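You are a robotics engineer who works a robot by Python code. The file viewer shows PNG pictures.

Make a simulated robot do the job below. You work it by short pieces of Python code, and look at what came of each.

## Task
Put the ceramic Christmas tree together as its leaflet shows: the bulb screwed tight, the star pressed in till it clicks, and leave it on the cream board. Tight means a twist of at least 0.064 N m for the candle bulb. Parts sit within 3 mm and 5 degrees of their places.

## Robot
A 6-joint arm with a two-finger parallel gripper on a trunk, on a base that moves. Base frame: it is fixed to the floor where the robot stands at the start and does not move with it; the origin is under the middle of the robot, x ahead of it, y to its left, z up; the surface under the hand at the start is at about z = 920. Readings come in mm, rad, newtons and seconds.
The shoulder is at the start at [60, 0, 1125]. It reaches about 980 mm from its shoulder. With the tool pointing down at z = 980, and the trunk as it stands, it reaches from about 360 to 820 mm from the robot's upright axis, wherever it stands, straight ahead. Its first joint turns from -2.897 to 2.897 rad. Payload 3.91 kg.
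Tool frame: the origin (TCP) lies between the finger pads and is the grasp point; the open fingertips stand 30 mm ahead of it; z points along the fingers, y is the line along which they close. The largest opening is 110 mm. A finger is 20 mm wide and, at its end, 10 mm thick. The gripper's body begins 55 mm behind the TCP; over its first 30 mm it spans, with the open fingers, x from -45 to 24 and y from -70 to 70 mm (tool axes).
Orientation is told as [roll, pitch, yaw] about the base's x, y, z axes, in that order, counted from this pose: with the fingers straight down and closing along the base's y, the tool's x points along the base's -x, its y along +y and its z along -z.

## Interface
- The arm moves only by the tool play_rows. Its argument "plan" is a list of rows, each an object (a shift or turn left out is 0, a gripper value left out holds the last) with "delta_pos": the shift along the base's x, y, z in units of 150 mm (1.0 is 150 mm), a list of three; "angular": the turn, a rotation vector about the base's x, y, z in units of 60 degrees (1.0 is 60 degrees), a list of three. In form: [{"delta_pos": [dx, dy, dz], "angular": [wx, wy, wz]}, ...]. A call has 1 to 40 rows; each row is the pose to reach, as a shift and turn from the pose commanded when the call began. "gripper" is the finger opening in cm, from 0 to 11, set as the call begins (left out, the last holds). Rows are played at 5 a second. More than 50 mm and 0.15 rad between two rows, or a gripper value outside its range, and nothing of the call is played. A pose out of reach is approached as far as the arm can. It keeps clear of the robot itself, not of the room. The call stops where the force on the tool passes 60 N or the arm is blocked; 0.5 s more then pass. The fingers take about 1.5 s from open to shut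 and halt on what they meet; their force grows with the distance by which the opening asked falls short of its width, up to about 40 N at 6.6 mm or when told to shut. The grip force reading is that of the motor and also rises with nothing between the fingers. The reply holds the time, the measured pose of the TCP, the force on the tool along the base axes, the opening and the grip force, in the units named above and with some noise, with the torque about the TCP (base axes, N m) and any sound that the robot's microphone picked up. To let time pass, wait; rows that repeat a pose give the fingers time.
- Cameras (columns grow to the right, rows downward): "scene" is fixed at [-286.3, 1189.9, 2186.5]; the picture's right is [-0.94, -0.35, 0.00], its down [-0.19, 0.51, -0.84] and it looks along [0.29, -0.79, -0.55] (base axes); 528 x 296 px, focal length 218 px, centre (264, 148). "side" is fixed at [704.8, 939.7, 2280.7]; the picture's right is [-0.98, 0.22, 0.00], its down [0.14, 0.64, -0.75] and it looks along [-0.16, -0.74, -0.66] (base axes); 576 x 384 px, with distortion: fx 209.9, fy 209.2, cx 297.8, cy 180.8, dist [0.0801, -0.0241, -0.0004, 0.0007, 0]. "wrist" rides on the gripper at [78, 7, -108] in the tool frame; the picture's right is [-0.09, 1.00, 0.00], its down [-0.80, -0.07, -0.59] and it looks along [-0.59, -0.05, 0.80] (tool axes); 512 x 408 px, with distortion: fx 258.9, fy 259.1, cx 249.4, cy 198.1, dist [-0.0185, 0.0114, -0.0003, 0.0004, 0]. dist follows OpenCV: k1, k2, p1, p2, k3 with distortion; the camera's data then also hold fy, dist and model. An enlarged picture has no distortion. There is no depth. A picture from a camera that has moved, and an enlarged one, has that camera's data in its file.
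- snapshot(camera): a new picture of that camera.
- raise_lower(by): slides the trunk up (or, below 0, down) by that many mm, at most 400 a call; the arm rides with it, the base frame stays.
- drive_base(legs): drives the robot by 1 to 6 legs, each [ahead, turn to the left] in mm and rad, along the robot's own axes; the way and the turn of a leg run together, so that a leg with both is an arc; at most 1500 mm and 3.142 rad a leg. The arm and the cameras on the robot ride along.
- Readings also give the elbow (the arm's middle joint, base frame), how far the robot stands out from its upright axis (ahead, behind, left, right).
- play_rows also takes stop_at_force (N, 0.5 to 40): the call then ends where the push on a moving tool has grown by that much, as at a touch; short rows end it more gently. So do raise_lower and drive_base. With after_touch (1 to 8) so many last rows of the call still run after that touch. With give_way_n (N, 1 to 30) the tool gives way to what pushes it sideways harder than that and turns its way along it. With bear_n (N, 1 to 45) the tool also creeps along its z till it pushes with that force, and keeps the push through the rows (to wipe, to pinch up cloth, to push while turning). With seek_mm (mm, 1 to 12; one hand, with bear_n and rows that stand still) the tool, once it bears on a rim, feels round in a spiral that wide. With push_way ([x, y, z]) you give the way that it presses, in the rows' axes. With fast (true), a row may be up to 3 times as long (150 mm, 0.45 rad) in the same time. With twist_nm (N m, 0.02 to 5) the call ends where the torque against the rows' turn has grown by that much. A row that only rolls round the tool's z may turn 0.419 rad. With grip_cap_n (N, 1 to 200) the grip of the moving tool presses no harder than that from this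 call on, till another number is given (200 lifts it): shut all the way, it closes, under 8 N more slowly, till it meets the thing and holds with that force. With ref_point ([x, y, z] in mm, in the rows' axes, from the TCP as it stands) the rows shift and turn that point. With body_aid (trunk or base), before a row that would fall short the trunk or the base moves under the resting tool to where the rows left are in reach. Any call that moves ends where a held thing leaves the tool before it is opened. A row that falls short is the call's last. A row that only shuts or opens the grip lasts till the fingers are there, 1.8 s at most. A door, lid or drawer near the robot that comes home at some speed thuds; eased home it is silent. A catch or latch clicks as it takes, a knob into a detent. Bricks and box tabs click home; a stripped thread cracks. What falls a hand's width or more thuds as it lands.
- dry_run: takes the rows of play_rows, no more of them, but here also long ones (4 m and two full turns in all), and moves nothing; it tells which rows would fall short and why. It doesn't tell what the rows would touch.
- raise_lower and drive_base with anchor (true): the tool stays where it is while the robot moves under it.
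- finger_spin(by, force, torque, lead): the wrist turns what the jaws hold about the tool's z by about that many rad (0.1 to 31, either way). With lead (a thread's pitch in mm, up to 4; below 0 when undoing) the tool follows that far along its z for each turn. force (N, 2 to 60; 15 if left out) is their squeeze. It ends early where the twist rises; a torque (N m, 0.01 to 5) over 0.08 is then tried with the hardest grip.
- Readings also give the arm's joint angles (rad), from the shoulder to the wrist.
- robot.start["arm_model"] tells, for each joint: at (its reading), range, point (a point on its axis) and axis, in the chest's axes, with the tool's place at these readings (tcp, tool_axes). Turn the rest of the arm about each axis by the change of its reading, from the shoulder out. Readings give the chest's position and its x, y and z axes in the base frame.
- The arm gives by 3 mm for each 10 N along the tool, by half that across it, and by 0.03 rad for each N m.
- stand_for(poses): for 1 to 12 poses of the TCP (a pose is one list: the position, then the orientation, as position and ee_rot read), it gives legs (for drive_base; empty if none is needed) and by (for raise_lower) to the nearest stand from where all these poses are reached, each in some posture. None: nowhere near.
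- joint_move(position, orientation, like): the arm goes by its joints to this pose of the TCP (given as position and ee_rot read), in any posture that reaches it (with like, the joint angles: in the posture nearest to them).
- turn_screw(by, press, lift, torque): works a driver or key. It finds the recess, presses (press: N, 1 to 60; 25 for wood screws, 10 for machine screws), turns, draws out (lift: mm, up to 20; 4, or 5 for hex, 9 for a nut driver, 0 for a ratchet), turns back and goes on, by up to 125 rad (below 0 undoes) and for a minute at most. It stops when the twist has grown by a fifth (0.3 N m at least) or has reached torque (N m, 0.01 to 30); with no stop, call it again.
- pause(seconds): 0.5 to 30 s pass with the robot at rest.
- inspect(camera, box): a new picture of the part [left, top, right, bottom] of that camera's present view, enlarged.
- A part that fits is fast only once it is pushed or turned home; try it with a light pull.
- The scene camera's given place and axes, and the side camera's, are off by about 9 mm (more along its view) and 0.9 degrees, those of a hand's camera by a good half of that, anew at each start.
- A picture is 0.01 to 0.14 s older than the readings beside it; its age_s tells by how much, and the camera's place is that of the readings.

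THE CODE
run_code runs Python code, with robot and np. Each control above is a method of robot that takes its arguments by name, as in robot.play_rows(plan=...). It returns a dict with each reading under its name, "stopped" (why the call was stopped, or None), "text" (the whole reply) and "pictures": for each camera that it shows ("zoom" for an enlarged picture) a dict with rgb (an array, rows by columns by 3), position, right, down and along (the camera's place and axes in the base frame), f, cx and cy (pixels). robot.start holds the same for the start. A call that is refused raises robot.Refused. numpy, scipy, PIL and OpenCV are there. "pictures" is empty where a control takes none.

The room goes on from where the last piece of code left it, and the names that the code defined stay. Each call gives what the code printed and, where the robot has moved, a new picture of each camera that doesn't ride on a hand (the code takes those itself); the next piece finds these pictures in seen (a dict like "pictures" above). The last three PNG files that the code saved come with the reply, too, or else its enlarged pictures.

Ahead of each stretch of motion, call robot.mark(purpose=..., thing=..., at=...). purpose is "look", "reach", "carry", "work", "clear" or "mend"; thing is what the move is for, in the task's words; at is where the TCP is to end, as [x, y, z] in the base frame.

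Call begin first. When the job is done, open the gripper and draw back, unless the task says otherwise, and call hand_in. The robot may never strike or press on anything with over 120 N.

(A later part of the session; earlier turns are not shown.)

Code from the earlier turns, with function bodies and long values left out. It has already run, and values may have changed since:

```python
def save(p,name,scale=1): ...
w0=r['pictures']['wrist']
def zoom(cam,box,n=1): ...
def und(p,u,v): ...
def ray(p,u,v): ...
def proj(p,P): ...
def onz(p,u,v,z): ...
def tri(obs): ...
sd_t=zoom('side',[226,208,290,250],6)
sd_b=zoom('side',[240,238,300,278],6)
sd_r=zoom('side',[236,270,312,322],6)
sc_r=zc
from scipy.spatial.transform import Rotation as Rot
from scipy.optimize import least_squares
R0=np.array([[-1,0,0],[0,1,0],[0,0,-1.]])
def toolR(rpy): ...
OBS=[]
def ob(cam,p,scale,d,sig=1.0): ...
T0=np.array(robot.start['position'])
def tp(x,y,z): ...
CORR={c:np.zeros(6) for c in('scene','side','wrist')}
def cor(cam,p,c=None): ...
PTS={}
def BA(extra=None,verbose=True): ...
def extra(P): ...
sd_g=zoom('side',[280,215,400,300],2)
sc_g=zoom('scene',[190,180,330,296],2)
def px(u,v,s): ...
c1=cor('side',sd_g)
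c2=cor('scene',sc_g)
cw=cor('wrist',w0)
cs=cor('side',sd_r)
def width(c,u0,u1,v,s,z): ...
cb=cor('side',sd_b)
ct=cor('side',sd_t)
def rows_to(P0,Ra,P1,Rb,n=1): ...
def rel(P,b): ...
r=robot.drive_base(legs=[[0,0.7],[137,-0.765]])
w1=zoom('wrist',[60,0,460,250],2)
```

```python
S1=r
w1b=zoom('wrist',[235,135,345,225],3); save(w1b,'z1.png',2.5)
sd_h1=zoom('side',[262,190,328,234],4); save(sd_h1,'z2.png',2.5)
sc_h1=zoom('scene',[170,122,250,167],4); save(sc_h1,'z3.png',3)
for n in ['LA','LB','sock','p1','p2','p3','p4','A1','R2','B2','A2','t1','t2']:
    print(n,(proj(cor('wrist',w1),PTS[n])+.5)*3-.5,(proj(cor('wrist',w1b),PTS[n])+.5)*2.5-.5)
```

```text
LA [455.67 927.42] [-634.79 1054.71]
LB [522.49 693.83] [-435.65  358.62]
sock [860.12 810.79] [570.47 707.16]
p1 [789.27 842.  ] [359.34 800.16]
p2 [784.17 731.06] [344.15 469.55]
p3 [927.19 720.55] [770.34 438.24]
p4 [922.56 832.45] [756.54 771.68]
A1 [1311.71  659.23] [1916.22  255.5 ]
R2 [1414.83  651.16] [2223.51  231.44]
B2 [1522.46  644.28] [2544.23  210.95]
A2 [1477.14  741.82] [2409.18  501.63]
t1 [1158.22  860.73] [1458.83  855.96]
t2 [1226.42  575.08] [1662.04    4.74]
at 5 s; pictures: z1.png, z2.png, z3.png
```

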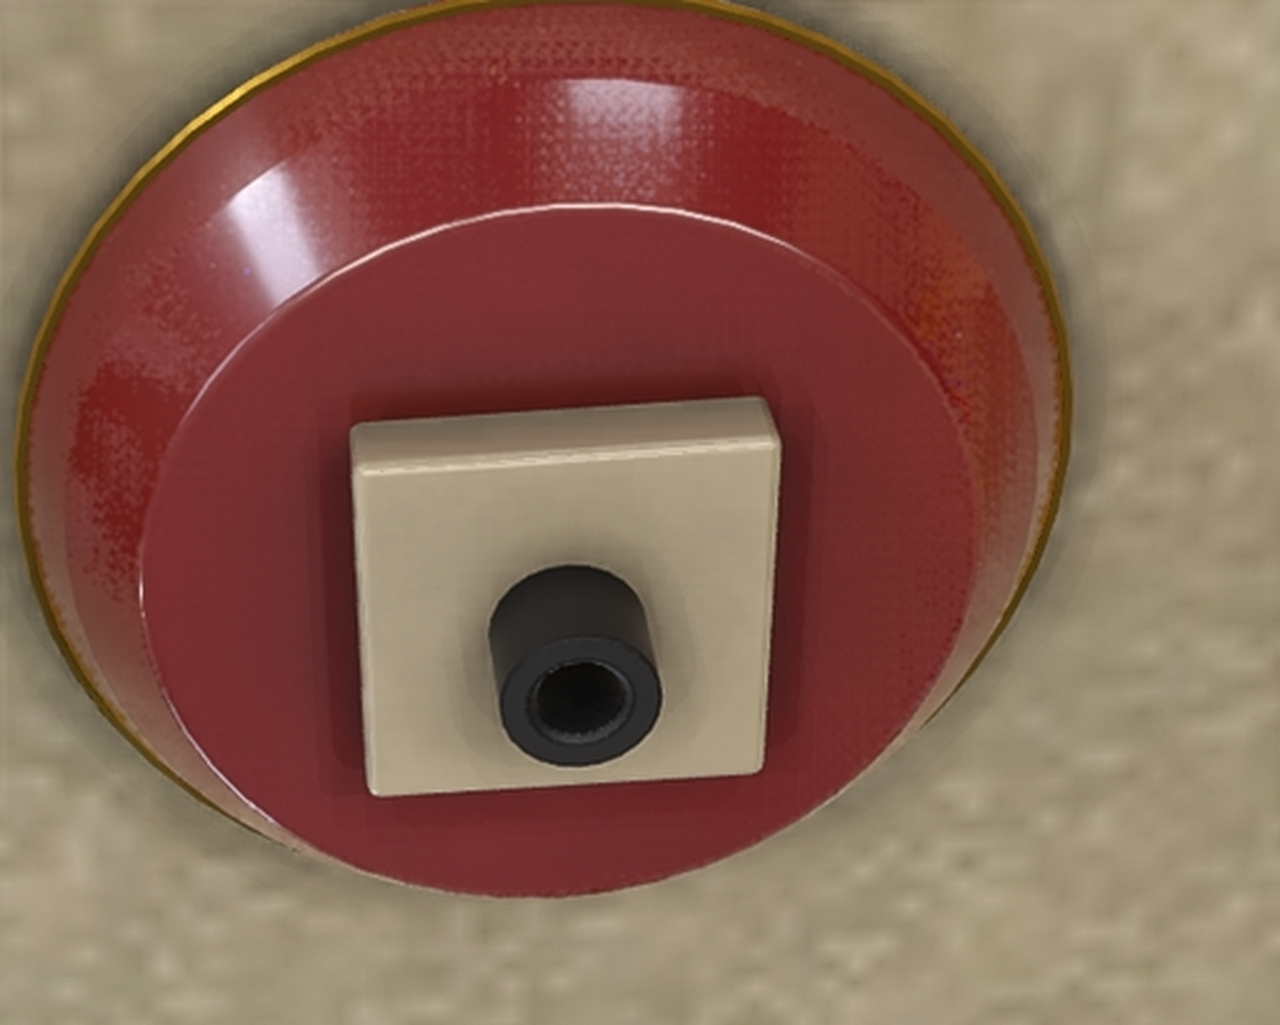

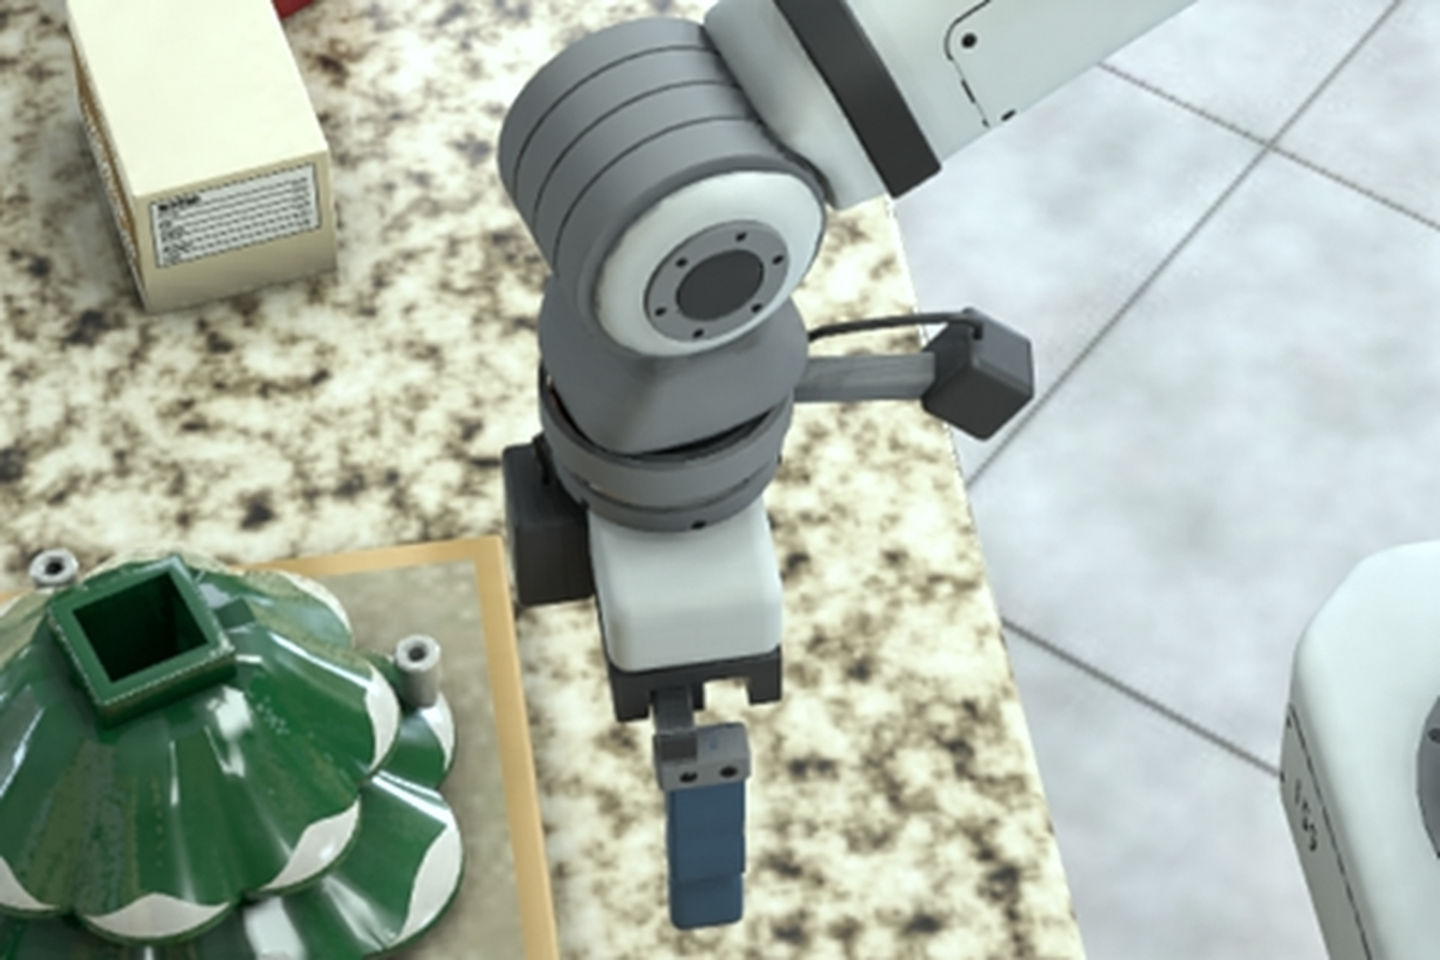

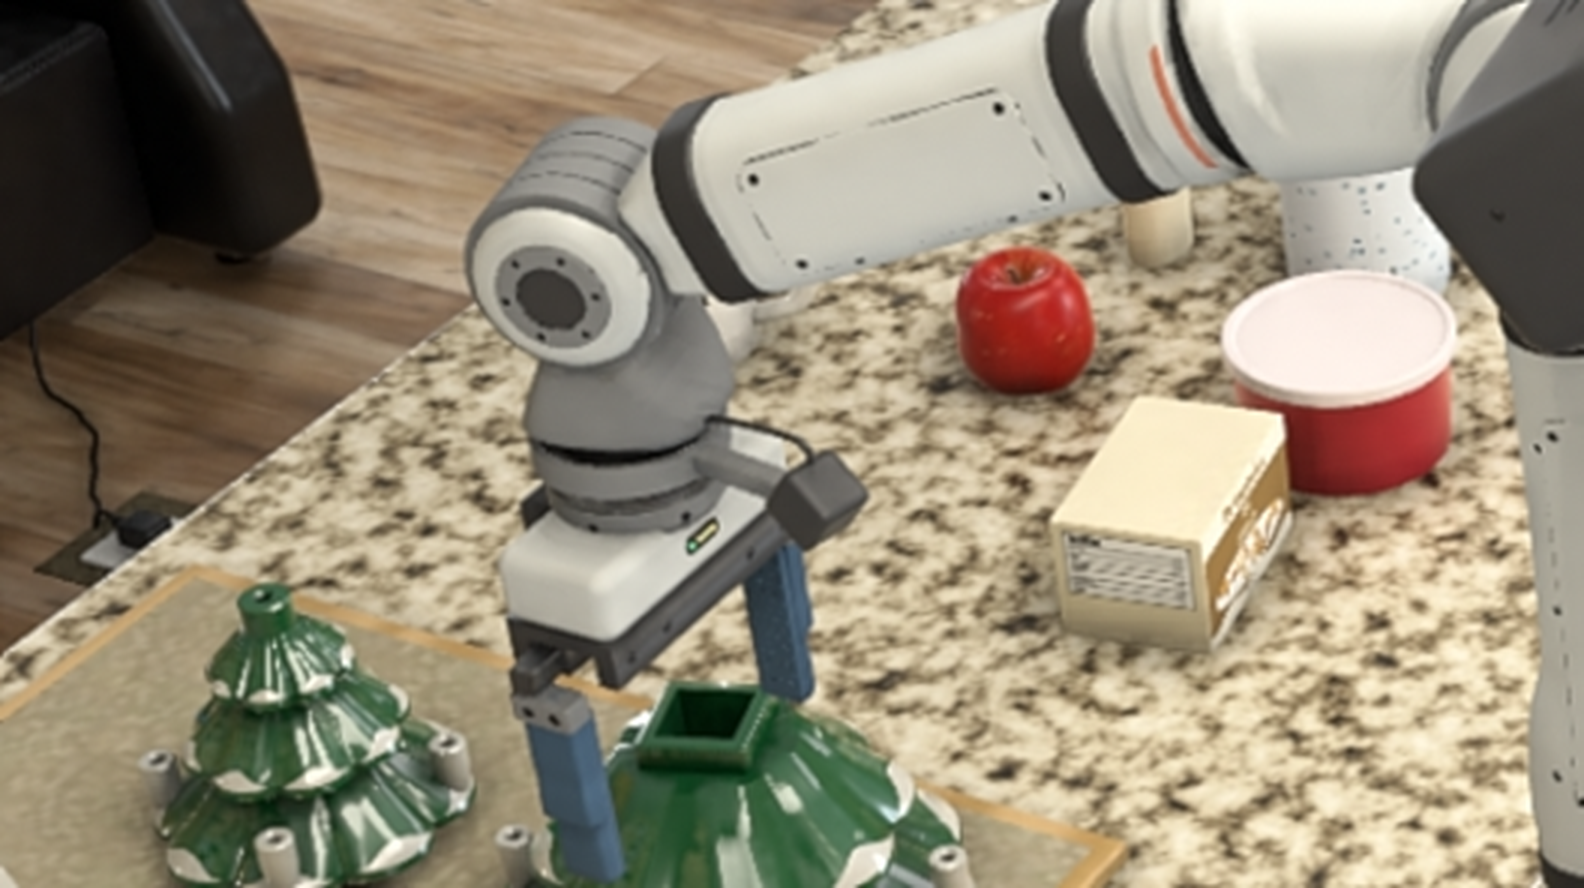

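```python
def camM(p):
    M=np.stack([p['right'],p['down'],p['along']],1).astype(float); U,_,Vt=np.linalg.svd(M); return U@Vt
def mount(p,S):
    Rt=toolR(S['ee_rot']); return Rt.T@(np.array(p['position'])-np.array(S['position'])),Rt.T@camM(p)
ma,mb=mount(w0,robot.start),mount(w1,S1); print(ma[0],mb[0],Rot.from_matrix(ma[1].T@mb[1]).as_rotvec()*1000)
MT=(ma[0]+mb[0])/2; MR=Rot.from_matrix([ma[1],mb[1]]).mean().as_matrix()
STOP={}; DS={}
def stop(name,wp,w):
    Rt=camM(wp)@MR.T; STOP[name]=(np.array(wp['position'])-Rt@MT,Rt,w); DS.setdefault(name,np.zeros(6))
stop('s0',w0,110.4); stop('s1',w1,110.4)
OB=[]
def ob(cam,p,scale,d,sig=1.0,st=None):
    for k,(u,v) in d.items():
        x,y=und(p,*px(u,v,scale)); OB.append(dict(cam=cam,k=k,xy=np.array([x,y]),s=sig/p['f'],st=st,M=camM(p),o=np.array(p['position'],float)))
for cam,p,k,u,v,s in OBS:
    if k in('hub','s1','ftip','ftR'): continue
    k2={'fs1':'@fs1','fs2':'@fs2','f1':'@f1','f2':'@f2','f3':'@f3','f4':'@f4'}.get(k,k)
    ob(cam,p,1,{k2:(u,v)},s*(1.5 if k[0] in 'RAB' or k in('st','bulb') else .7),'s0')
ob('wrist',w1,3,dict(LA=(458,926),LB=(526,692),LC=(164,578),t1=(1157,857),t2=(1226,572)),.8,'s1')
ob('wrist',w1,3,dict(R2=(1409,649),B2=(1516,641),A2=(1472,739)),1.5,'s1')
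ob('wrist',w1b,2.5,dict(sock=(581,700),p1=(370,796),p2=(354,470),p3=(780,437),p4=(763,772)),1.2,'s1')
ob('side',sd_h1,2.5,{'@fs1':(688,776),'@fs2':(728,771)},.7,'s1'); ob('scene',sc_h1,3,{'@fs1':(529,713),'@fs2':(554,719),'LC':(947,857)},.7,'s1')
# tool points: y is counted from the pad's face on side sg
TP={'@fs1':(np.array([-5.5,16.3,-49]),1,[.3,3,3]),'@fs2':(np.array([5.5,16.3,-49]),1,[.3,3,3]),
    '@f1':(np.array([10,0,30.]),-1,[.3,.4,.4]),'@f2':(np.array([-10,0,30.]),-1,[.3,.4,.4]),'@f3':(np.array([10,0,30.]),1,[.3,.4,.4]),'@f4':(np.array([-10,0,30.]),1,[.3,.4,.4])}
for k in TP: PTS[k]=TP[k][0].copy()
GROUPS=[['t1','t2','t3','t4'],['p1','p2','p3','p4'],['c1','c2','c3','c4'],['UA','UB','UC'],['LA','LB','LC','LD'],['R1','R2','R3','R4','A1','A2','A3','A4','B1','B2']]
CAMS=['scene','side','wrist']
def toolpose(st,d=None):
    P,Rt,w=STOP[st]; d=DS[st] if d is None else d
    return P+d[:3],Rot.from_rotvec(d[3:]).as_matrix()@Rt
def campose(o,c,tps):
    if o['cam']=='wrist': P,Rt=tps[o['st']]; M=Rt@MR; pos=P+Rt@MT
    else: M=o['M']; pos=o['o']
    return pos+M@c[0],M@c[1]
def BA(show=None,extra=None):
    ing={n for g in GROUPS for n in g}
    names=sorted({o['k'] for o in OB}); names=[n for n in names if n in TP or (n in ing) or len({(o['cam'],o['st'] if o['cam']=='wrist' else 0) for o in OB if o['k']==n})>1]
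    obs=[o for o in OB if o['k'] in names]
    sts=sorted({o['st'] for o in obs if o['cam']=='wrist' or o['k'] in TP})
    for n in names:
        if n not in PTS:
            tps={s:toolpose(s) for s in sts}; A=np.zeros((3,3));b=np.zeros(3)
            for o in obs:
                if o['k']==n:
                    c=CORR[o['cam']]; pos,M=campose(o,(c[:3],Rot.from_rotvec(c[3:]).as_matrix()),tps); d=M@np.r_[o['xy'],1]; d/=np.linalg.norm(d); Q=np.eye(3)-np.outer(d,d); A+=Q; b+=Q@pos
            A[2,2]+=1e-4;b[2]+=1e-4*1000; PTS[n]=np.linalg.solve(A,b)
    n0=18+6*len(sts); ix={n:i for i,n in enumerate(names)}
    XY=np.array([o['xy'] for o in obs]); SG=np.array([o['s'] for o in obs])[:,None]
    ci=np.array([CAMS.index(o['cam']) for o in obs]); si=np.array([sts.index(o['st']) if o['st'] in sts else 0 for o in obs]); ki=np.array([ix[o['k']] for o in obs])
    isw=ci==2; ist=np.array([o['k'] in TP for o in obs]); sg=np.array([TP[o['k']][1] if o['k'] in TP else 0 for o in obs])
    M0=np.array([o['M'] for o in obs]); O0=np.array([o['o'] for o in obs])
    SP=np.array([STOP[s][0] for s in sts]); SR=np.array([STOP[s][1] for s in sts]); SW=np.array([STOP[s][2] for s in sts])
    def res(x):
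        C=x[:18].reshape(3,6); D=x[18:n0].reshape(-1,6); X=x[n0:].reshape(-1,3)
        CR=Rot.from_rotvec(C[:,3:]).as_matrix(); TR=Rot.from_rotvec(D[:,3:]).as_matrix()@SR; TPp=SP+D[:,:3]
        M=np.where(isw[:,None,None],(TR@MR)[si],M0); O=np.where(isw[:,None],(TPp+TR@MT)[si],O0)
        O=O+np.einsum('nij,nj->ni',M,C[ci,:3]); M=M@CR[ci]
        P=X[ki].copy(); L=P.copy(); L[:,1]=np.where(sg==0,L[:,1],sg*(L[:,1]+SW[si]/2))
        P=np.where(ist[:,None],TPp[si]+np.einsum('nij,nj->ni',TR[si],L),P)
        q=np.einsum('nji,nj->ni',M,P-O); out=[((q[:,:2]/q[:,2:]-XY)/SG).ravel()]
        f=np.array([1,1,.6])[:,None]; out+=[(C[:,:3]/(np.array([5,5,9])*f)).ravel(),(C[:,3:]/(.01*f)).ravel(),(D[:,:3]/.4).ravel(),(D[:,3:]/.0015).ravel()]
        for k in TP:
            if k in ix: out.append((X[ix[k]]-TP[k][0])/TP[k][2])
        for g in GROUPS:
            z=np.array([X[ix[n],2] for n in g if n in ix])
            if len(z): out.append((z-z.mean())/.3)
        if extra: out.append(np.ravel(extra({n:X[ix[n]] for n in names})))
        return np.concatenate(out)
    x0=np.concatenate([CORR[c] for c in CAMS]+[DS[s] for s in sts]+[PTS[n] for n in names])
    S=least_squares(res,x0,x_scale='jac',loss='soft_l1',f_scale=2,max_nfev=40)
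    for i,c in enumerate(CAMS): CORR[c]=S.x[6*i:6*i+6]
    for i,s in enumerate(sts): DS[s]=S.x[18+6*i:24+6*i]
    for n in names: PTS[n]=S.x[n0+3*ix[n]:n0+3*ix[n]+3]
    sd=np.sqrt(np.diag(np.linalg.pinv(S.jac.T@S.jac)))
    for c in CAMS: print(c,CORR[c][:3],np.degrees(CORR[c][3:]))
    print({s:(DS[s][:3].round(1).tolist(),(DS[s][3:]*1000).round(1).tolist()) for s in sts[-4:]})
    for n in (names if show is None else show):
        if n in ix: print(n,PTS[n],'sd',sd[n0+3*ix[n]:n0+3*ix[n]+3].round(1),[round(float(np.hypot(*S.fun[2*j:2*j+2])),1) for j,o in enumerate(obs) if o['k']==n])
BA()
```

```text
[  78.21    5.52 -109.3 ] [  77.32    7.56 -108.35] [-2.1  -0.65  2.37]
scene [6.69 0.85 5.39] [-0.97  0.52  0.05]
side [-0.19  2.54 -8.14] [0.17 0.28 0.31]
wrist [-2.26  2.65  8.15] [-0.37  0.29  0.06]
{'s0': ([0.1, 0.3, -0.1], [-0.2, -0.3, 0.0]), 's1': ([-0.1, -0.3, 0.1], [0.4, 0.1, 0.1])}
@f1 [ 9.89  0.09 29.87] sd [0.3 0.4 0.4] [0.9]
@f2 [-9.89  0.07 30.09] sd [0.3 0.4 0.4] [0.9]
@f3 [ 9.93  0.02 29.93] sd [0.3 0.4 0.4] [0.5]
@f4 [-9.89  0.17 30.05] sd [0.3 0.4 0.4] [0.9]
@fs1 [ -5.5   16.58 -47.8 ] sd [0.3 1.4 1.5] [0.3, 0.2, 0.4, 0.5]
@fs2 [  5.47  16.88 -48.02] sd [0.3 1.4 1.5] [0.3, 0.5, 0.5, 0.4]
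A1 [695.73 330.39 980.46] sd [1.6 1.9 2.1] [0.4, 0.3]
A2 [746.01 406.33 980.43] sd [1.7 1.9 2.1] [0.1, 0.3, 0.4]
A3 [748.82 446.19 980.45] sd [1.8 2.  2.1] [0.3, 0.2]
A4 [707.19 489.35 980.45] sd [1.8 2.  2.1] [0.3, 0.2]
B1 [742.71 366.85 980.44] sd [1.8 1.9 2.1] [0.1, 0.1]
B2 [701.22 409.78 980.43] sd [1.6 1.9 2.1] [0.3, 0.2, 0.4]
LA [795.27 -49.86 969.54] sd [1.7 1.9 2.4] [0.5, 0.4, 0.5]
LB [671.61  18.96 969.55] sd [1.3 1.6 2.4] [0.3, 0.4, 0.7, 0.4]
LC [ 602.74 -103.95  969.59] sd [1.2 2.  2.4] [0.2, 0.7, 1.1]
LD [ 726.18 -173.13  969.56] sd [1.7 2.3 2.4] [0.0]
R1 [739.81 327.04 980.44] sd [1.7 1.9 2.1] [0.1, 0.1]
R2 [698.5  369.94 980.41] sd [1.6 1.9 2.1] [0.1, 0.4, 0.7]
R3 [704.2  449.98 980.43] sd [1.8 2.  2.1] [0.2, 0.1]
R4 [751.47 486.85 980.45] sd [1.9 2.1 2.1] [0.8, 0.5]
UA [986.1  -44.01 966.3 ] sd [2.4 2.4 2.8] [0.4, 0.2]
UB [897.95 -13.72 966.32] sd [2.  2.1 2.8] [0.3, 0.2]
UC [ 867.15 -101.94  966.33] sd [2.  2.4 2.8] [0.4, 0.3]
Utop [ 927.3   -72.91 1054.8 ] sd [2.1 2.4 2.7] [0.4, 0.3]
bd1 [ 559.24 -184.61  929.3 ] sd [1.4 3.1 3.8] [0.1, 0.3]
bulb [801.23 441.41 993.11] sd [2.1 2.3 3.3] [0.4, 0.3]
c1 [ 729.    -94.55 1042.58] sd [1.5 1.9 2.2] [0.8, 0.4]
c2 [ 682.48 -106.55 1042.69] sd [1.4 1.9 2.2] [1.3, 0.6]
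c3 [ 669.4   -60.89 1042.58] sd [1.3 1.8 2.2] [0.3, 0.3]
c4 [ 715.47  -47.9  1042.6 ] sd [1.4 1.8 2.2] [0.7, 0.7]
p1 [760.1  120.09 976.86] sd [1.4 1.4 2.1] [0.3, 0.5, 0.4]
p2 [701.38 124.38 976.98] sd [1.2 1.3 2.1] [0.5, 1.1, 0.7]
p3 [705.06 183.5  976.81] sd [1.3 1.3 2. ] [1.1, 0.4, 0.4]
p4 [763.92 179.53 976.79] sd [1.4 1.4 2.1] [1.9, 0.1, 0.7]
sock [732.23 151.79 996.22] sd [1.3 1.3 2. ] [0.1, 0.8, 0.6]
st [ 796.11  363.2  1012.12] sd [2.  2.2 3.2] [0.2, 0.1]
t1 [818.06 295.86 951.41] sd [1.7 1.7 2.2] [0.5, 0.5, 0.5]
t2 [669.61 306.73 951.54] sd [1.3 1.6 2.1] [1.0, 0.5, 0.4]
t3 [684.81 514.95 951.5 ] sd [1.7 1.9 2.1] [0.3, 0.2]
t3b [685.46 514.94 933.83] sd [1.7 2.  2.5] [0.1, 0.1]
t4 [833.38 504.4  951.46] sd [2.  2.  2.2] [0.6, 0.4]
at 5 s; pictures: none, as the robot has not moved
```

```python
from scipy.interpolate import CubicSpline
def Rz(a): return Rot.from_euler('z',a).as_matrix()
def ori(yaw,tilt=0):   # tilt>0: the hand leans toward its camera's side
    return Rz(yaw)@Rot.from_euler('y',-tilt).as_matrix()@R0
def now():
    wp=robot.snapshot(camera='wrist')['pictures']['wrist']; Rt=camM(wp)@MR.T
    return np.array(wp['position'])-Rt@MT,Rt
def rpy(Rt): return Rot.from_matrix(Rt@R0.T).as_euler('xyz')
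def path(P0,Ra,way,Rb=None,v=38,w=.125,rs=(0,1),rnd=30,nmin=2,turn=None):
    """rounded polyline through way; the turn runs over the part rs of the path; eased at both ends"""
    Rb=Ra if Rb is None else Rb
    W=[np.array(P0,float)]+[np.array(p,float) for p in way]; pts=[W[0]]
    for i in range(1,len(W)-1):
        a,b,c=W[i-1],W[i],W[i+1]; la,lc=np.linalg.norm(a-b),np.linalg.norm(c-b)
        p=b+(a-b)*min(rnd/la,.5); q=b+(c-b)*min(rnd/lc,.5)
        pts+=[(1-t)**2*p+2*t*(1-t)*b+t*t*q for t in np.linspace(0,1,12)]
    pts.append(W[-1]); pts=np.array(pts); L=np.r_[0,np.cumsum(np.linalg.norm(np.diff(pts,axis=0),axis=1)+1e-9)]
    s=np.linspace(0,1,600); P=np.stack([np.interp(s*L[-1],L,pts[:,i]) for i in range(3)],1)
    u=np.clip((s-rs[0])/(rs[1]-rs[0]),0,1)
    if turn is None:
        rv=Rot.from_matrix(Rb@Ra.T).as_rotvec(); RR=Rot.from_rotvec(u[:,None]*rv)
    else: RR=Rot.from_matrix(np.array([turn(t)@Ra.T for t in u]))
    dr=(RR[1:]*RR[:-1].inv()).magnitude(); dp=np.linalg.norm(np.diff(P,axis=0),axis=1)
    T=np.r_[0,np.cumsum(np.maximum(dp/v,dr/w)+1e-9)]; tot=T[-1]
    e=min(2.0,max(tot,1.0)); n=max(nmin,int(np.ceil(tot+e)))
    tt=np.linspace(0,n,400); vel=np.minimum(1,np.minimum(tt,n-tt)/e+1e-3); d=np.r_[0,np.cumsum((vel[1:]+vel[:-1])/2)]; d=d/d[-1]*tot
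    rows=[]
    for i in range(1,n+1):
        sv=np.interp(np.interp(i,tt,d),T,s); j=min(int(round(sv*599)),599)
        p=np.array([np.interp(sv,s,P[:,k]) for k in range(3)])
        rows.append(dict(delta_pos=[float(x) for x in (p-W[0])/150],angular=[float(x) for x in RR[j].as_rotvec()/(np.pi/3)]))
    return rows
LAST={}
def brief(r):
    P,Rt=now(); LAST['r']=r
    print('t',r['time'],'stop',r['stopped'],'| cam',P.round(1),(rpy(Rt)*1000).round(1),'| read',r['position'],r['ee_rot'],'F',r['wrist_force'],'T',r['torque'],'w',r['width'],'g',r['grip_force'])
    known=('time','position','ee_rot','wrist_force','torque','width','grip_force','joint angles','elbow','trunk','robot x','stands','chest')
    for l in r['text'].split('\n'):
        if not l.startswith(known): print('   ',l)
    return r
def go(way,Rb=None,grip=None,hold=0,pk={},**kw):
    P,Ra=now(); rows=path(P,Ra,way,Rb,**pk); rows+=[rows[-1]]*hold
    if grip is not None: kw['gripper']=grip/10
    return brief(robot.play_rows(plan=rows,**kw))
print(w1['position'],w1b['position'],now()[0])
YT=-0.072
tgt=[801.2,441.4,1046]
robot.mark(purpose='reach',thing='candle bulb',at=tgt)
r=go([[790,428,1110],tgt],ori(YT),grip=44,pk=dict(rnd=50))
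print(r['joint angles'],r['trunk travel left (down, up)'])
w2=zoom('wrist',[0,0,512,260],2); save(w2,'z1.png',3); stop('s2',w2,r['width'])
```

```text
[ 474.8  135.  1331.8] [ 474.8  135.  1331.8] [ 552.01  123.43 1223.  ]
t 8.5 stop None | cam [ 801.4  439.8 1046.5] [  2.2  -0.6 -70.2] | read [801.8, 439.8, 1045.8] [0.001, 0.0, -0.07] F [0.6, -0.4, 0.5] T [-0.01, -0.03, 0.04] w 43.5 g 0.1
    joints allow a turn about the tool's z of: [2.269, -3.491]
[-0.627, 1.005, 0.0, 0.819, 0.002, 1.316, 0.635] [-550.0, 60.0]
at 8 s; pictures: scene, side, z1.png
```

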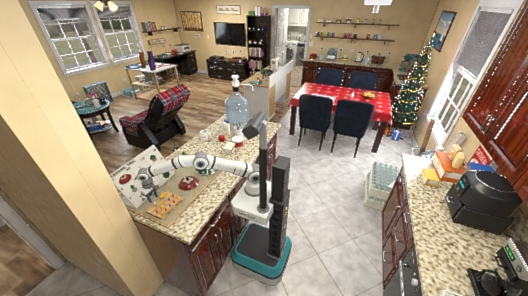

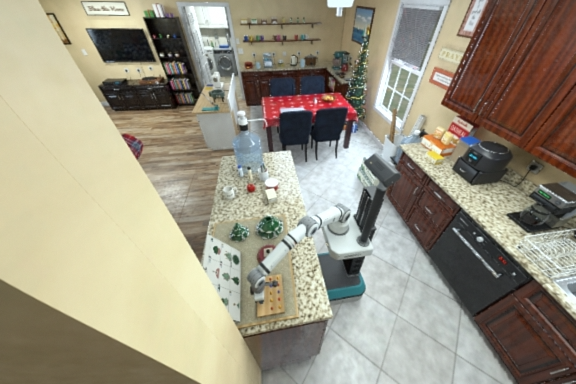

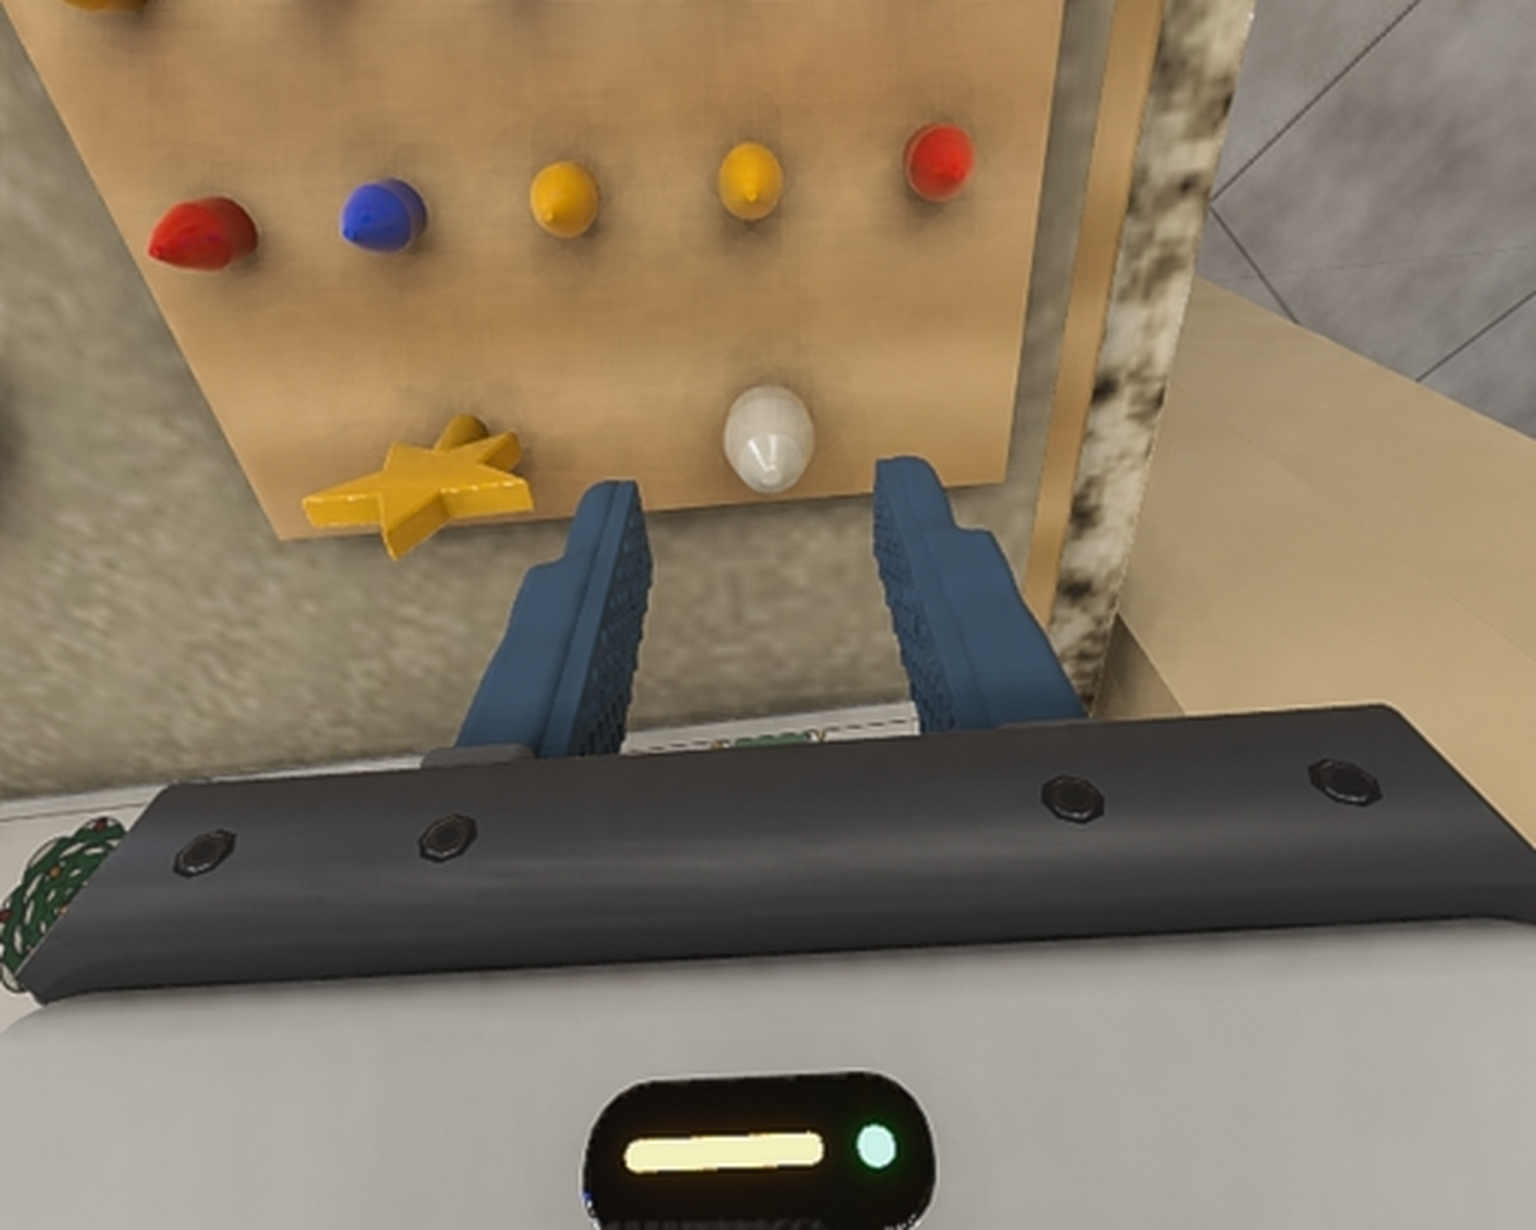

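```python
w2a=zoom('wrist',[185,105,335,205],3); save(w2a,'z1.png',3)
w2b=zoom('wrist',[35,20,335,200],3); save(w2b,'z2.png',3)
sc_h2=zoom('scene',[125,170,200,215],4); save(sc_h2,'z3.png',3)
def wc(st):
    P,Rt=toolpose(st); return P+Rt@MT,Rt@MR
def corw(p,st):
    pos,M=wc(st); q=dict(p); q['position']=pos; q['right'],q['down'],q['along']=M.T; return cor('wrist',q)
for n in ['bulb','R1','B1','A2','A3','R4','t1','t4','st']: print(n,(proj(corw(w2a,'s2'),PTS[n])+.5)*3-.5,(proj(corw(w2b,'s2'),PTS[n])+.5)*3-.5)
```

```text
bulb [710.2  461.78] [1124.25  769.12]
R1 [-1417.34  -320.33] [ 64.71 379.62]
B1 [-741.99 -386.85] [401.04 346.49]
A2 [ -53.89 -445.98] [743.72 317.05]
A3 [ 653.55 -517.62] [1096.04  281.37]
R4 [1393.95 -597.13] [1464.77  241.77]
t1 [-967.86  693.6 ] [288.56 884.57]
t4 [1521.76  495.92] [1528.42  786.12]
st [-598.69  712.89] [472.41 894.18]
at 8 s; pictures: z1.png, z2.png, z3.png
```

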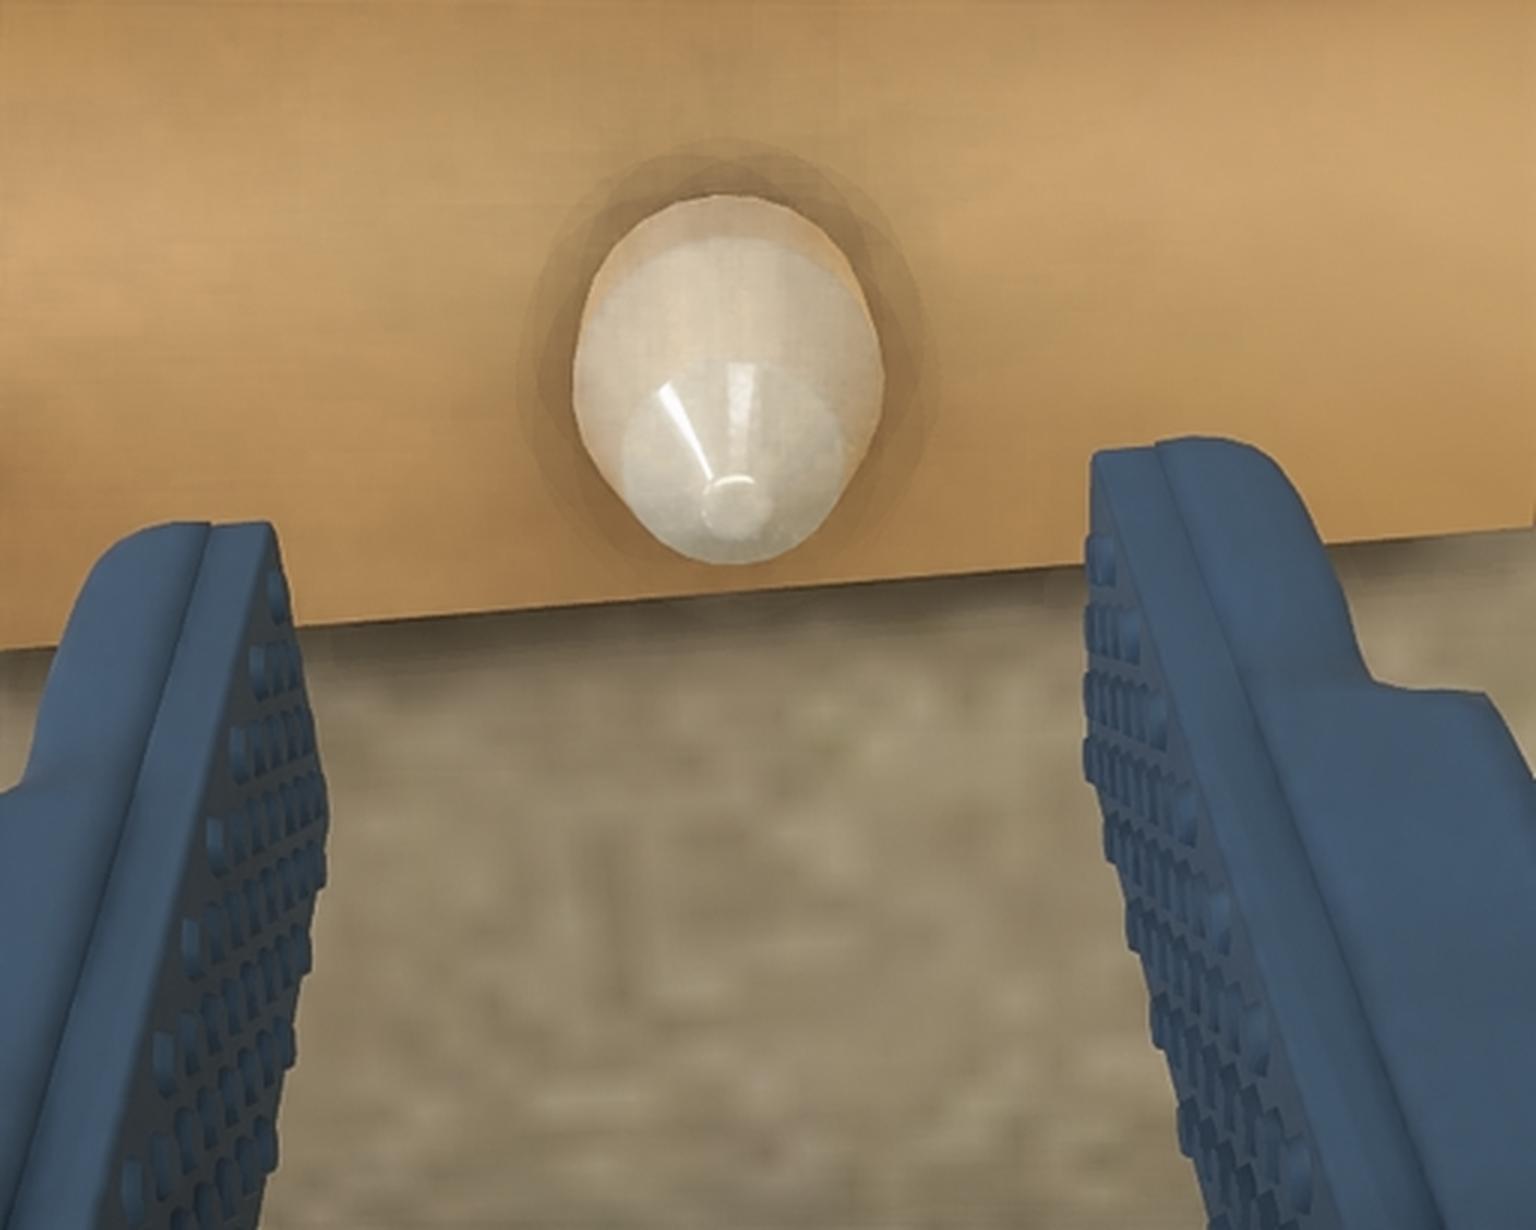

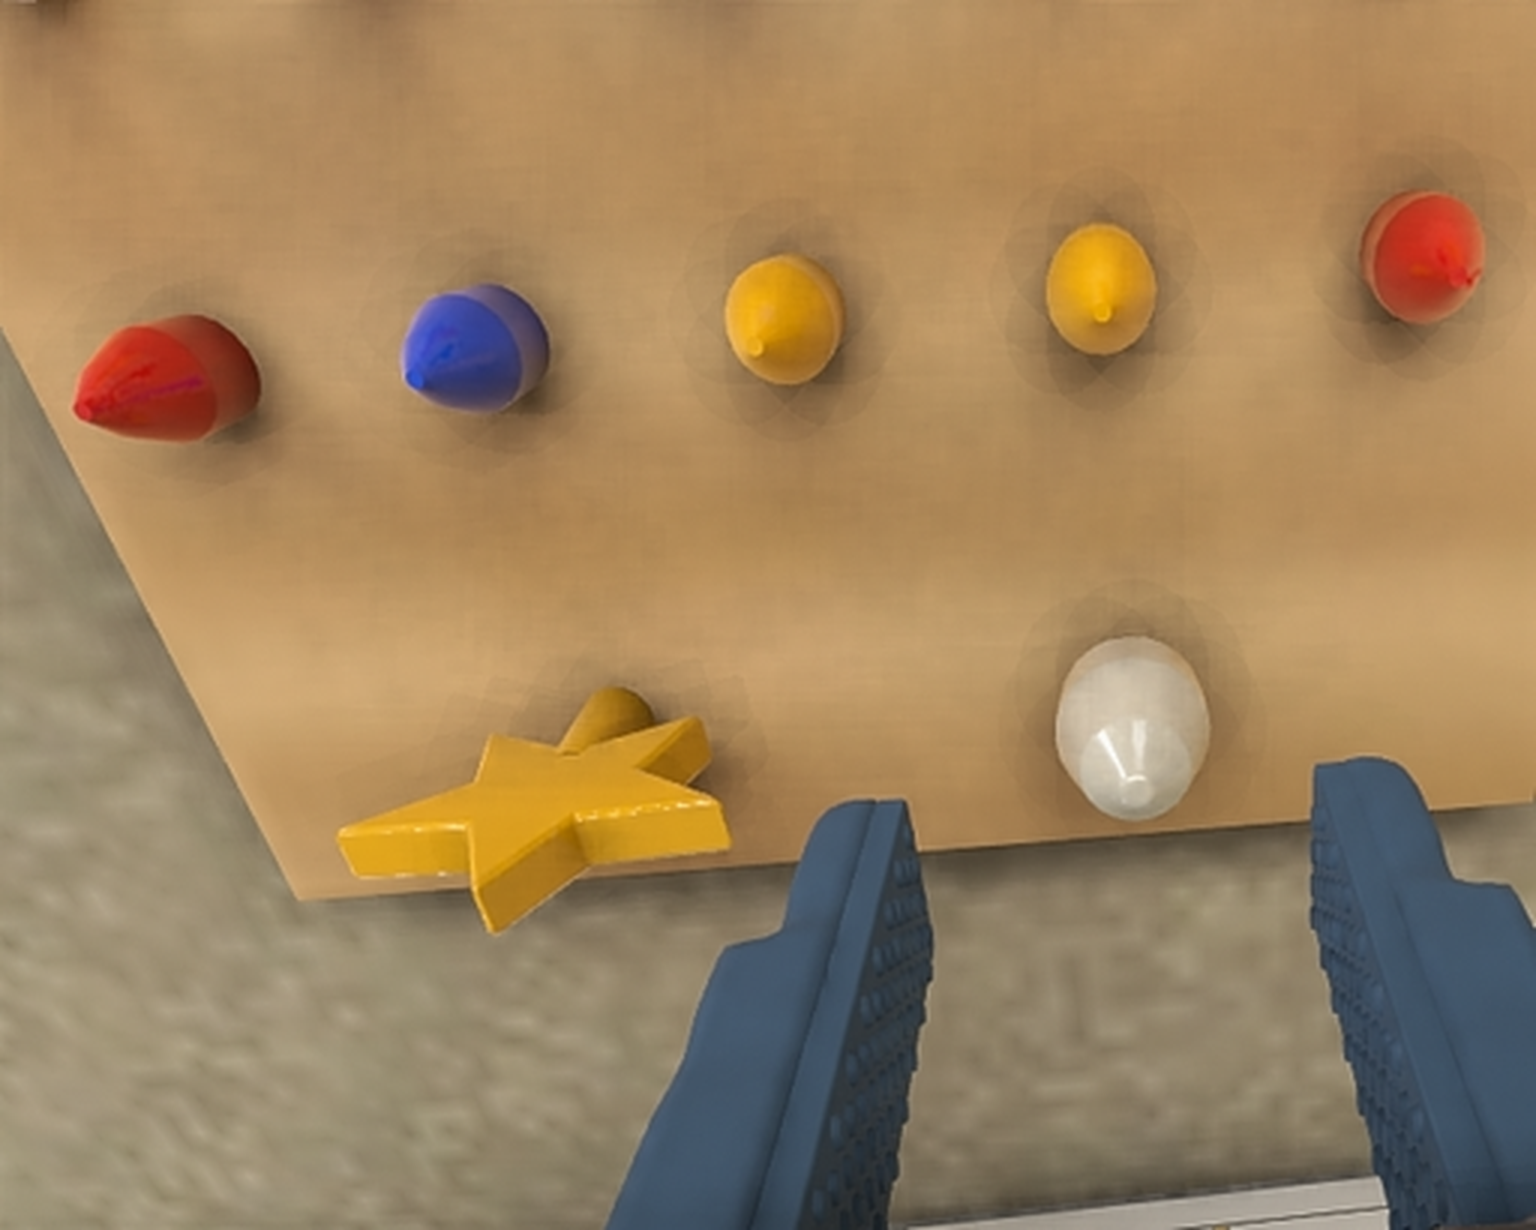

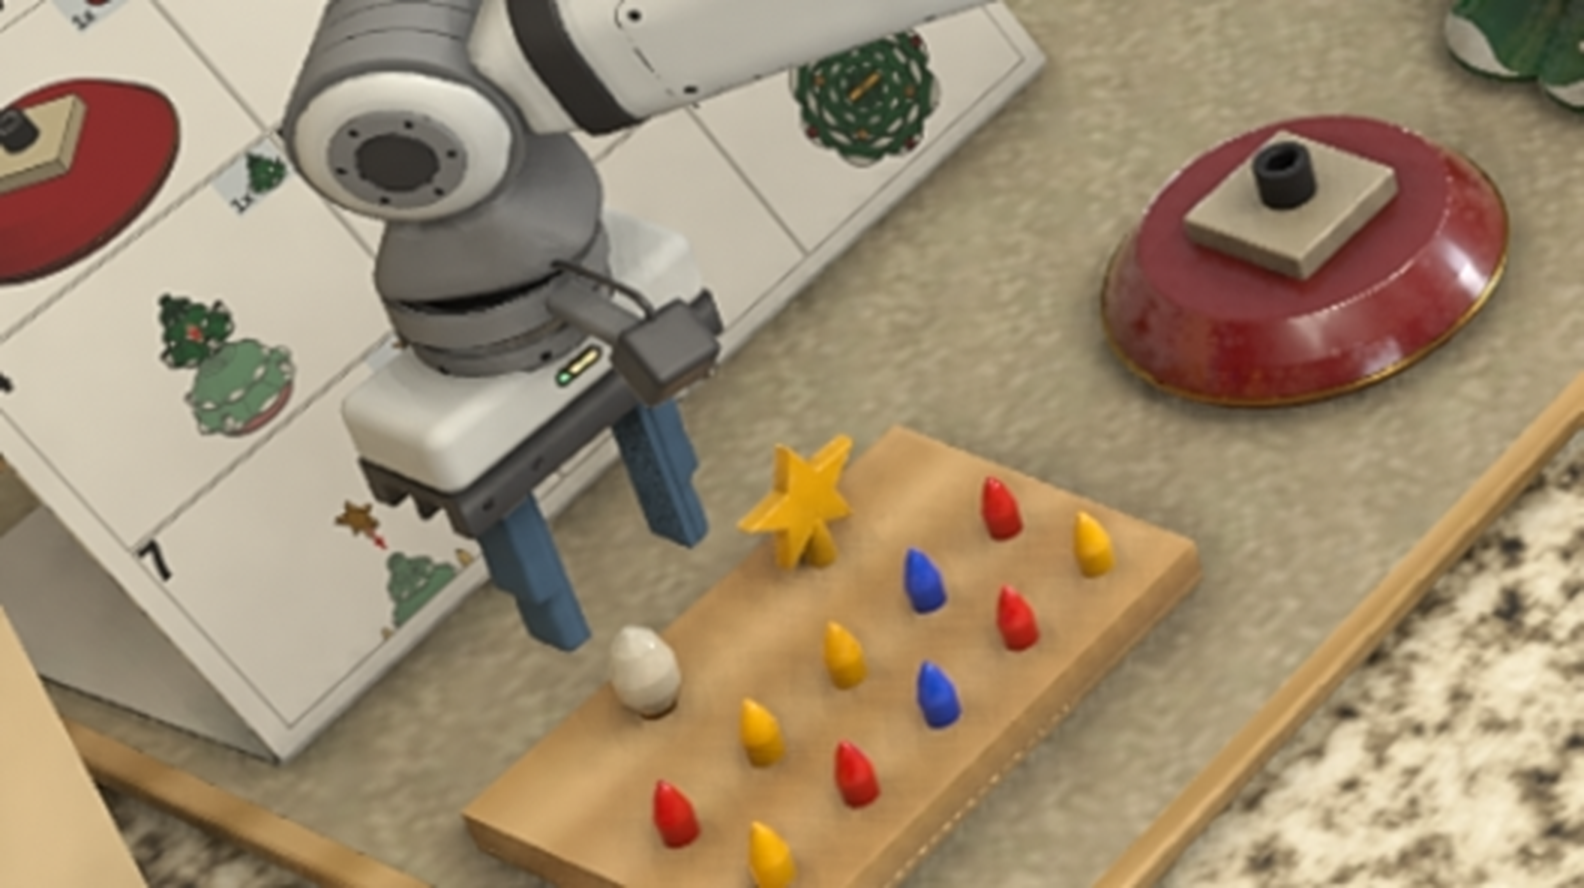

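```python
stop('s0',w0,110);stop('s1',w1,110);stop('s2',w2,44)
ob('wrist',w2a,3,{'bulb':(735,508),'@f1':(271,522),'@f3':(1092,452)},1.2,'s2'); ob('wrist',w2a,3,{'@f2':(327,800),'@f4':(1087,738)},4,'s2')
ob('wrist',w2b,3,dict(R1=(85,410),B1=(415,380),A2=(755,347),A3=(1102,314),R4=(1464,276),t1=(299,900),st=(487,908)),1,'s2')
ob('wrist',w2,3,dict(t4=(1005,482)),.7,'s2')
ob('scene',sc_h2,3,{'@f1':(691,547),'@f2':(652,531),'@f3':(590,636)},1,'s2')
TP['@f1']=(np.array([10,.3,30.]),-1,[.6,.6,.5]);TP['@f2']=(np.array([-10,.3,30.]),-1,[.6,.6,.5]);TP['@f3']=(np.array([10,.3,30.]),1,[.6,.6,.5]);TP['@f4']=(np.array([-10,.3,30.]),1,[.6,.6,.5])
def sym(P):
    m=np.array([-1,1,1]); return np.r_[(P['@f1']-P['@f3'])/.1,(P['@f1']*m-P['@f2'])/.15,(P['@f3']*m-P['@f4'])/.15]
BA(extra=sym)
```

```text
scene [ 6.35  2.21 -0.8 ] [-0.94  0.59  0.23]
side [  0.09   0.96 -13.11] [0.15 0.29 0.5 ]
wrist [-2.08  2.5   7.35] [-0.49  0.2   0.19]
{'s0': ([-0.0, 0.4, -0.1], [-0.2, -0.3, 0.1]), 's1': ([0.2, -0.4, 0.2], [0.5, -0.2, -0.1]), 's2': ([-0.2, -0.0, -0.0], [-0.0, 0.3, -0.3])}
@f1 [ 9.54  0.57 29.98] sd [0.2 0.2 0.3] [0.6, 0.1, 0.5]
@f2 [-9.53  0.57 30.  ] sd [0.2 0.2 0.3] [0.4, 1.2, 0.5]
@f3 [ 9.54  0.57 29.98] sd [0.2 0.2 0.3] [0.1, 0.1, 1.1]
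@f4 [-9.54  0.57 29.99] sd [0.2 0.2 0.3] [0.5, 1.4]
@fs1 [ -5.54  17.04 -48.18] sd [0.3 1.2 1.4] [0.3, 0.4, 0.6, 0.4]
@fs2 [  5.45  17.35 -48.37] sd [0.3 1.2 1.4] [0.2, 0.7, 0.6, 0.5]
A1 [697.73 330.56 980.09] sd [1.2 1.2 1.1] [0.5, 0.3]
A2 [748.62 406.6  980.06] sd [0.6 0.6 1.1] [0.1, 0.4, 0.2, 0.1]
A3 [751.71 446.5  980.08] sd [0.7 0.5 1.1] [0.3, 0.6, 0.1]
A4 [709.63 490.08 980.09] sd [1.1 1.  1.1] [0.3, 0.2]
B1 [745.55 366.59 980.07] sd [0.6 0.7 1.1] [0.1, 0.7, 0.2]
B2 [703.44 410.26 980.06] sd [1.  1.  1.1] [0.3, 0.2, 0.3]
LA [796.83 -51.64 969.03] sd [1.2 1.3 1.6] [0.4, 0.3, 0.4]
LB [672.78  17.97 969.03] sd [1.  1.1 1.6] [0.3, 0.4, 0.6, 0.5]
LC [ 603.28 -105.18  969.05] sd [1.1 1.5 1.6] [0.1, 0.9, 1.1]
LD [ 727.12 -175.15  969.04] sd [1.3 1.7 1.6] [0.0]
R1 [742.34 326.9  980.07] sd [0.7 0.9 1.1] [0.1, 0.4, 0.1]
R2 [700.61 370.28 980.04] sd [1.  1.  1.1] [0.1, 0.4, 0.6]
R3 [706.53 450.57 980.07] sd [1.1 1.  1.1] [0.1, 0.1]
R4 [754.53 487.16 980.07] sd [0.7 0.6 1.1] [0.7, 0.9, 0.1]
UA [988.45 -46.26 966.16] sd [1.5 1.7 1.9] [0.4, 0.2]
UB [899.95 -15.49 966.18] sd [1.3 1.6 1.9] [0.3, 0.2]
UC [ 868.8  -103.94  966.19] sd [1.3 1.8 1.9] [0.4, 0.2]
Utop [ 929.07  -75.01 1055.04] sd [1.3 1.8 2.1] [0.3, 0.3]
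bd1 [ 559.6  -186.23  928.32] sd [1.3 2.6 3.3] [0.2, 0.3]
bulb [803.76 442.53 994.57] sd [1.  0.5 1.9] [0.7, 0.5, 0.1]
c1 [ 729.97  -96.19 1042.38] sd [1.1 1.5 1.6] [0.8, 0.5]
c2 [ 683.22 -108.05 1042.48] sd [1.1 1.5 1.6] [1.2, 0.6]
c3 [ 670.2   -62.15 1042.38] sd [1.  1.4 1.6] [0.4, 0.3]
c4 [ 716.5  -49.3 1042.4] sd [1.  1.4 1.6] [0.7, 0.6]
p1 [761.84 119.28 976.58] sd [0.8 0.8 1.2] [0.3, 0.5, 0.5]
p2 [702.85 123.79 976.68] sd [0.8 0.8 1.2] [0.5, 1.0, 0.6]
p3 [706.7  183.14 976.52] sd [0.7 0.7 1.1] [1.1, 0.5, 0.4]
p4 [765.82 178.97 976.52] sd [0.8 0.8 1.1] [1.8, 0.1, 0.8]
sock [733.87 151.21 996.01] sd [0.8 0.8 1.2] [0.1, 0.8, 0.7]
st [ 798.21  363.19 1011.36] sd [1.3 1.5 2.5] [0.6, 0.3, 0.2]
t1 [820.51 295.58 951.38] sd [0.8 0.8 1.1] [0.7, 0.5, 0.6, 0.3]
t2 [671.42 307.05 951.47] sd [0.7 0.8 1.1] [0.8, 0.3, 0.6]
t3 [687.19 515.99 951.45] sd [0.8 0.7 1.1] [0.1, 0.1]
t3b [687.95 515.88 933.43] sd [0.9 0.8 1.6] [0.1, 0.1]
t4 [836.29 505.11 951.49] sd [0.8 0.6 1.1] [0.3, 0.7, 0.7]
at 8 s; pictures: none, as the robot has not moved
```

```python
def axis_z(c,u,v,s,xy):
    o,d=ray(c,*px(u,v,s)); t=((np.array(xy)-o[:2])@d[:2])/(d[:2]@d[:2]); return o+t*d
c=corw(w2a,'s2'); print('widest',axis_z(c,729,380,3,PTS['bulb'][:2]),'upper ring',axis_z(c,733,460,3,PTS['bulb'][:2]))
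tgt=[803.8,442.5,991]
robot.mark(purpose='reach',thing='candle bulb',at=tgt)
r=go([tgt],ori(YT),pk=dict(v=22))
w3a=zoom('wrist',[185,125,335,245],3); save(w3a,'z1.png',2.5); stop('s3',w3a,44)
print((proj(corw(w3a,'s3'),PTS['bulb'])+.5)*2.5-.5)
sc_h3=zoom('scene',[130,185,180,213],4); save(sc_h3,'z2.png',2.5)
```

```text
widest [803.78 442.74 974.03] upper ring [803.77 442.63 987.35]
t 9.9 stop None | cam [803.6 444.4 990.9] [  1.3  -0.4 -70.1] | read [804.9, 442.8, 991.4] [0.001, 0.0, -0.07] F [0.1, 0.5, 0.3] T [0.01, 0.0, 0.02] w 43.5 g 0.1
    joints allow a turn about the tool's z of: [2.269, -3.665]
[554.14 571.58]
at 10 s; pictures: scene, side, z1.png, z2.png
```

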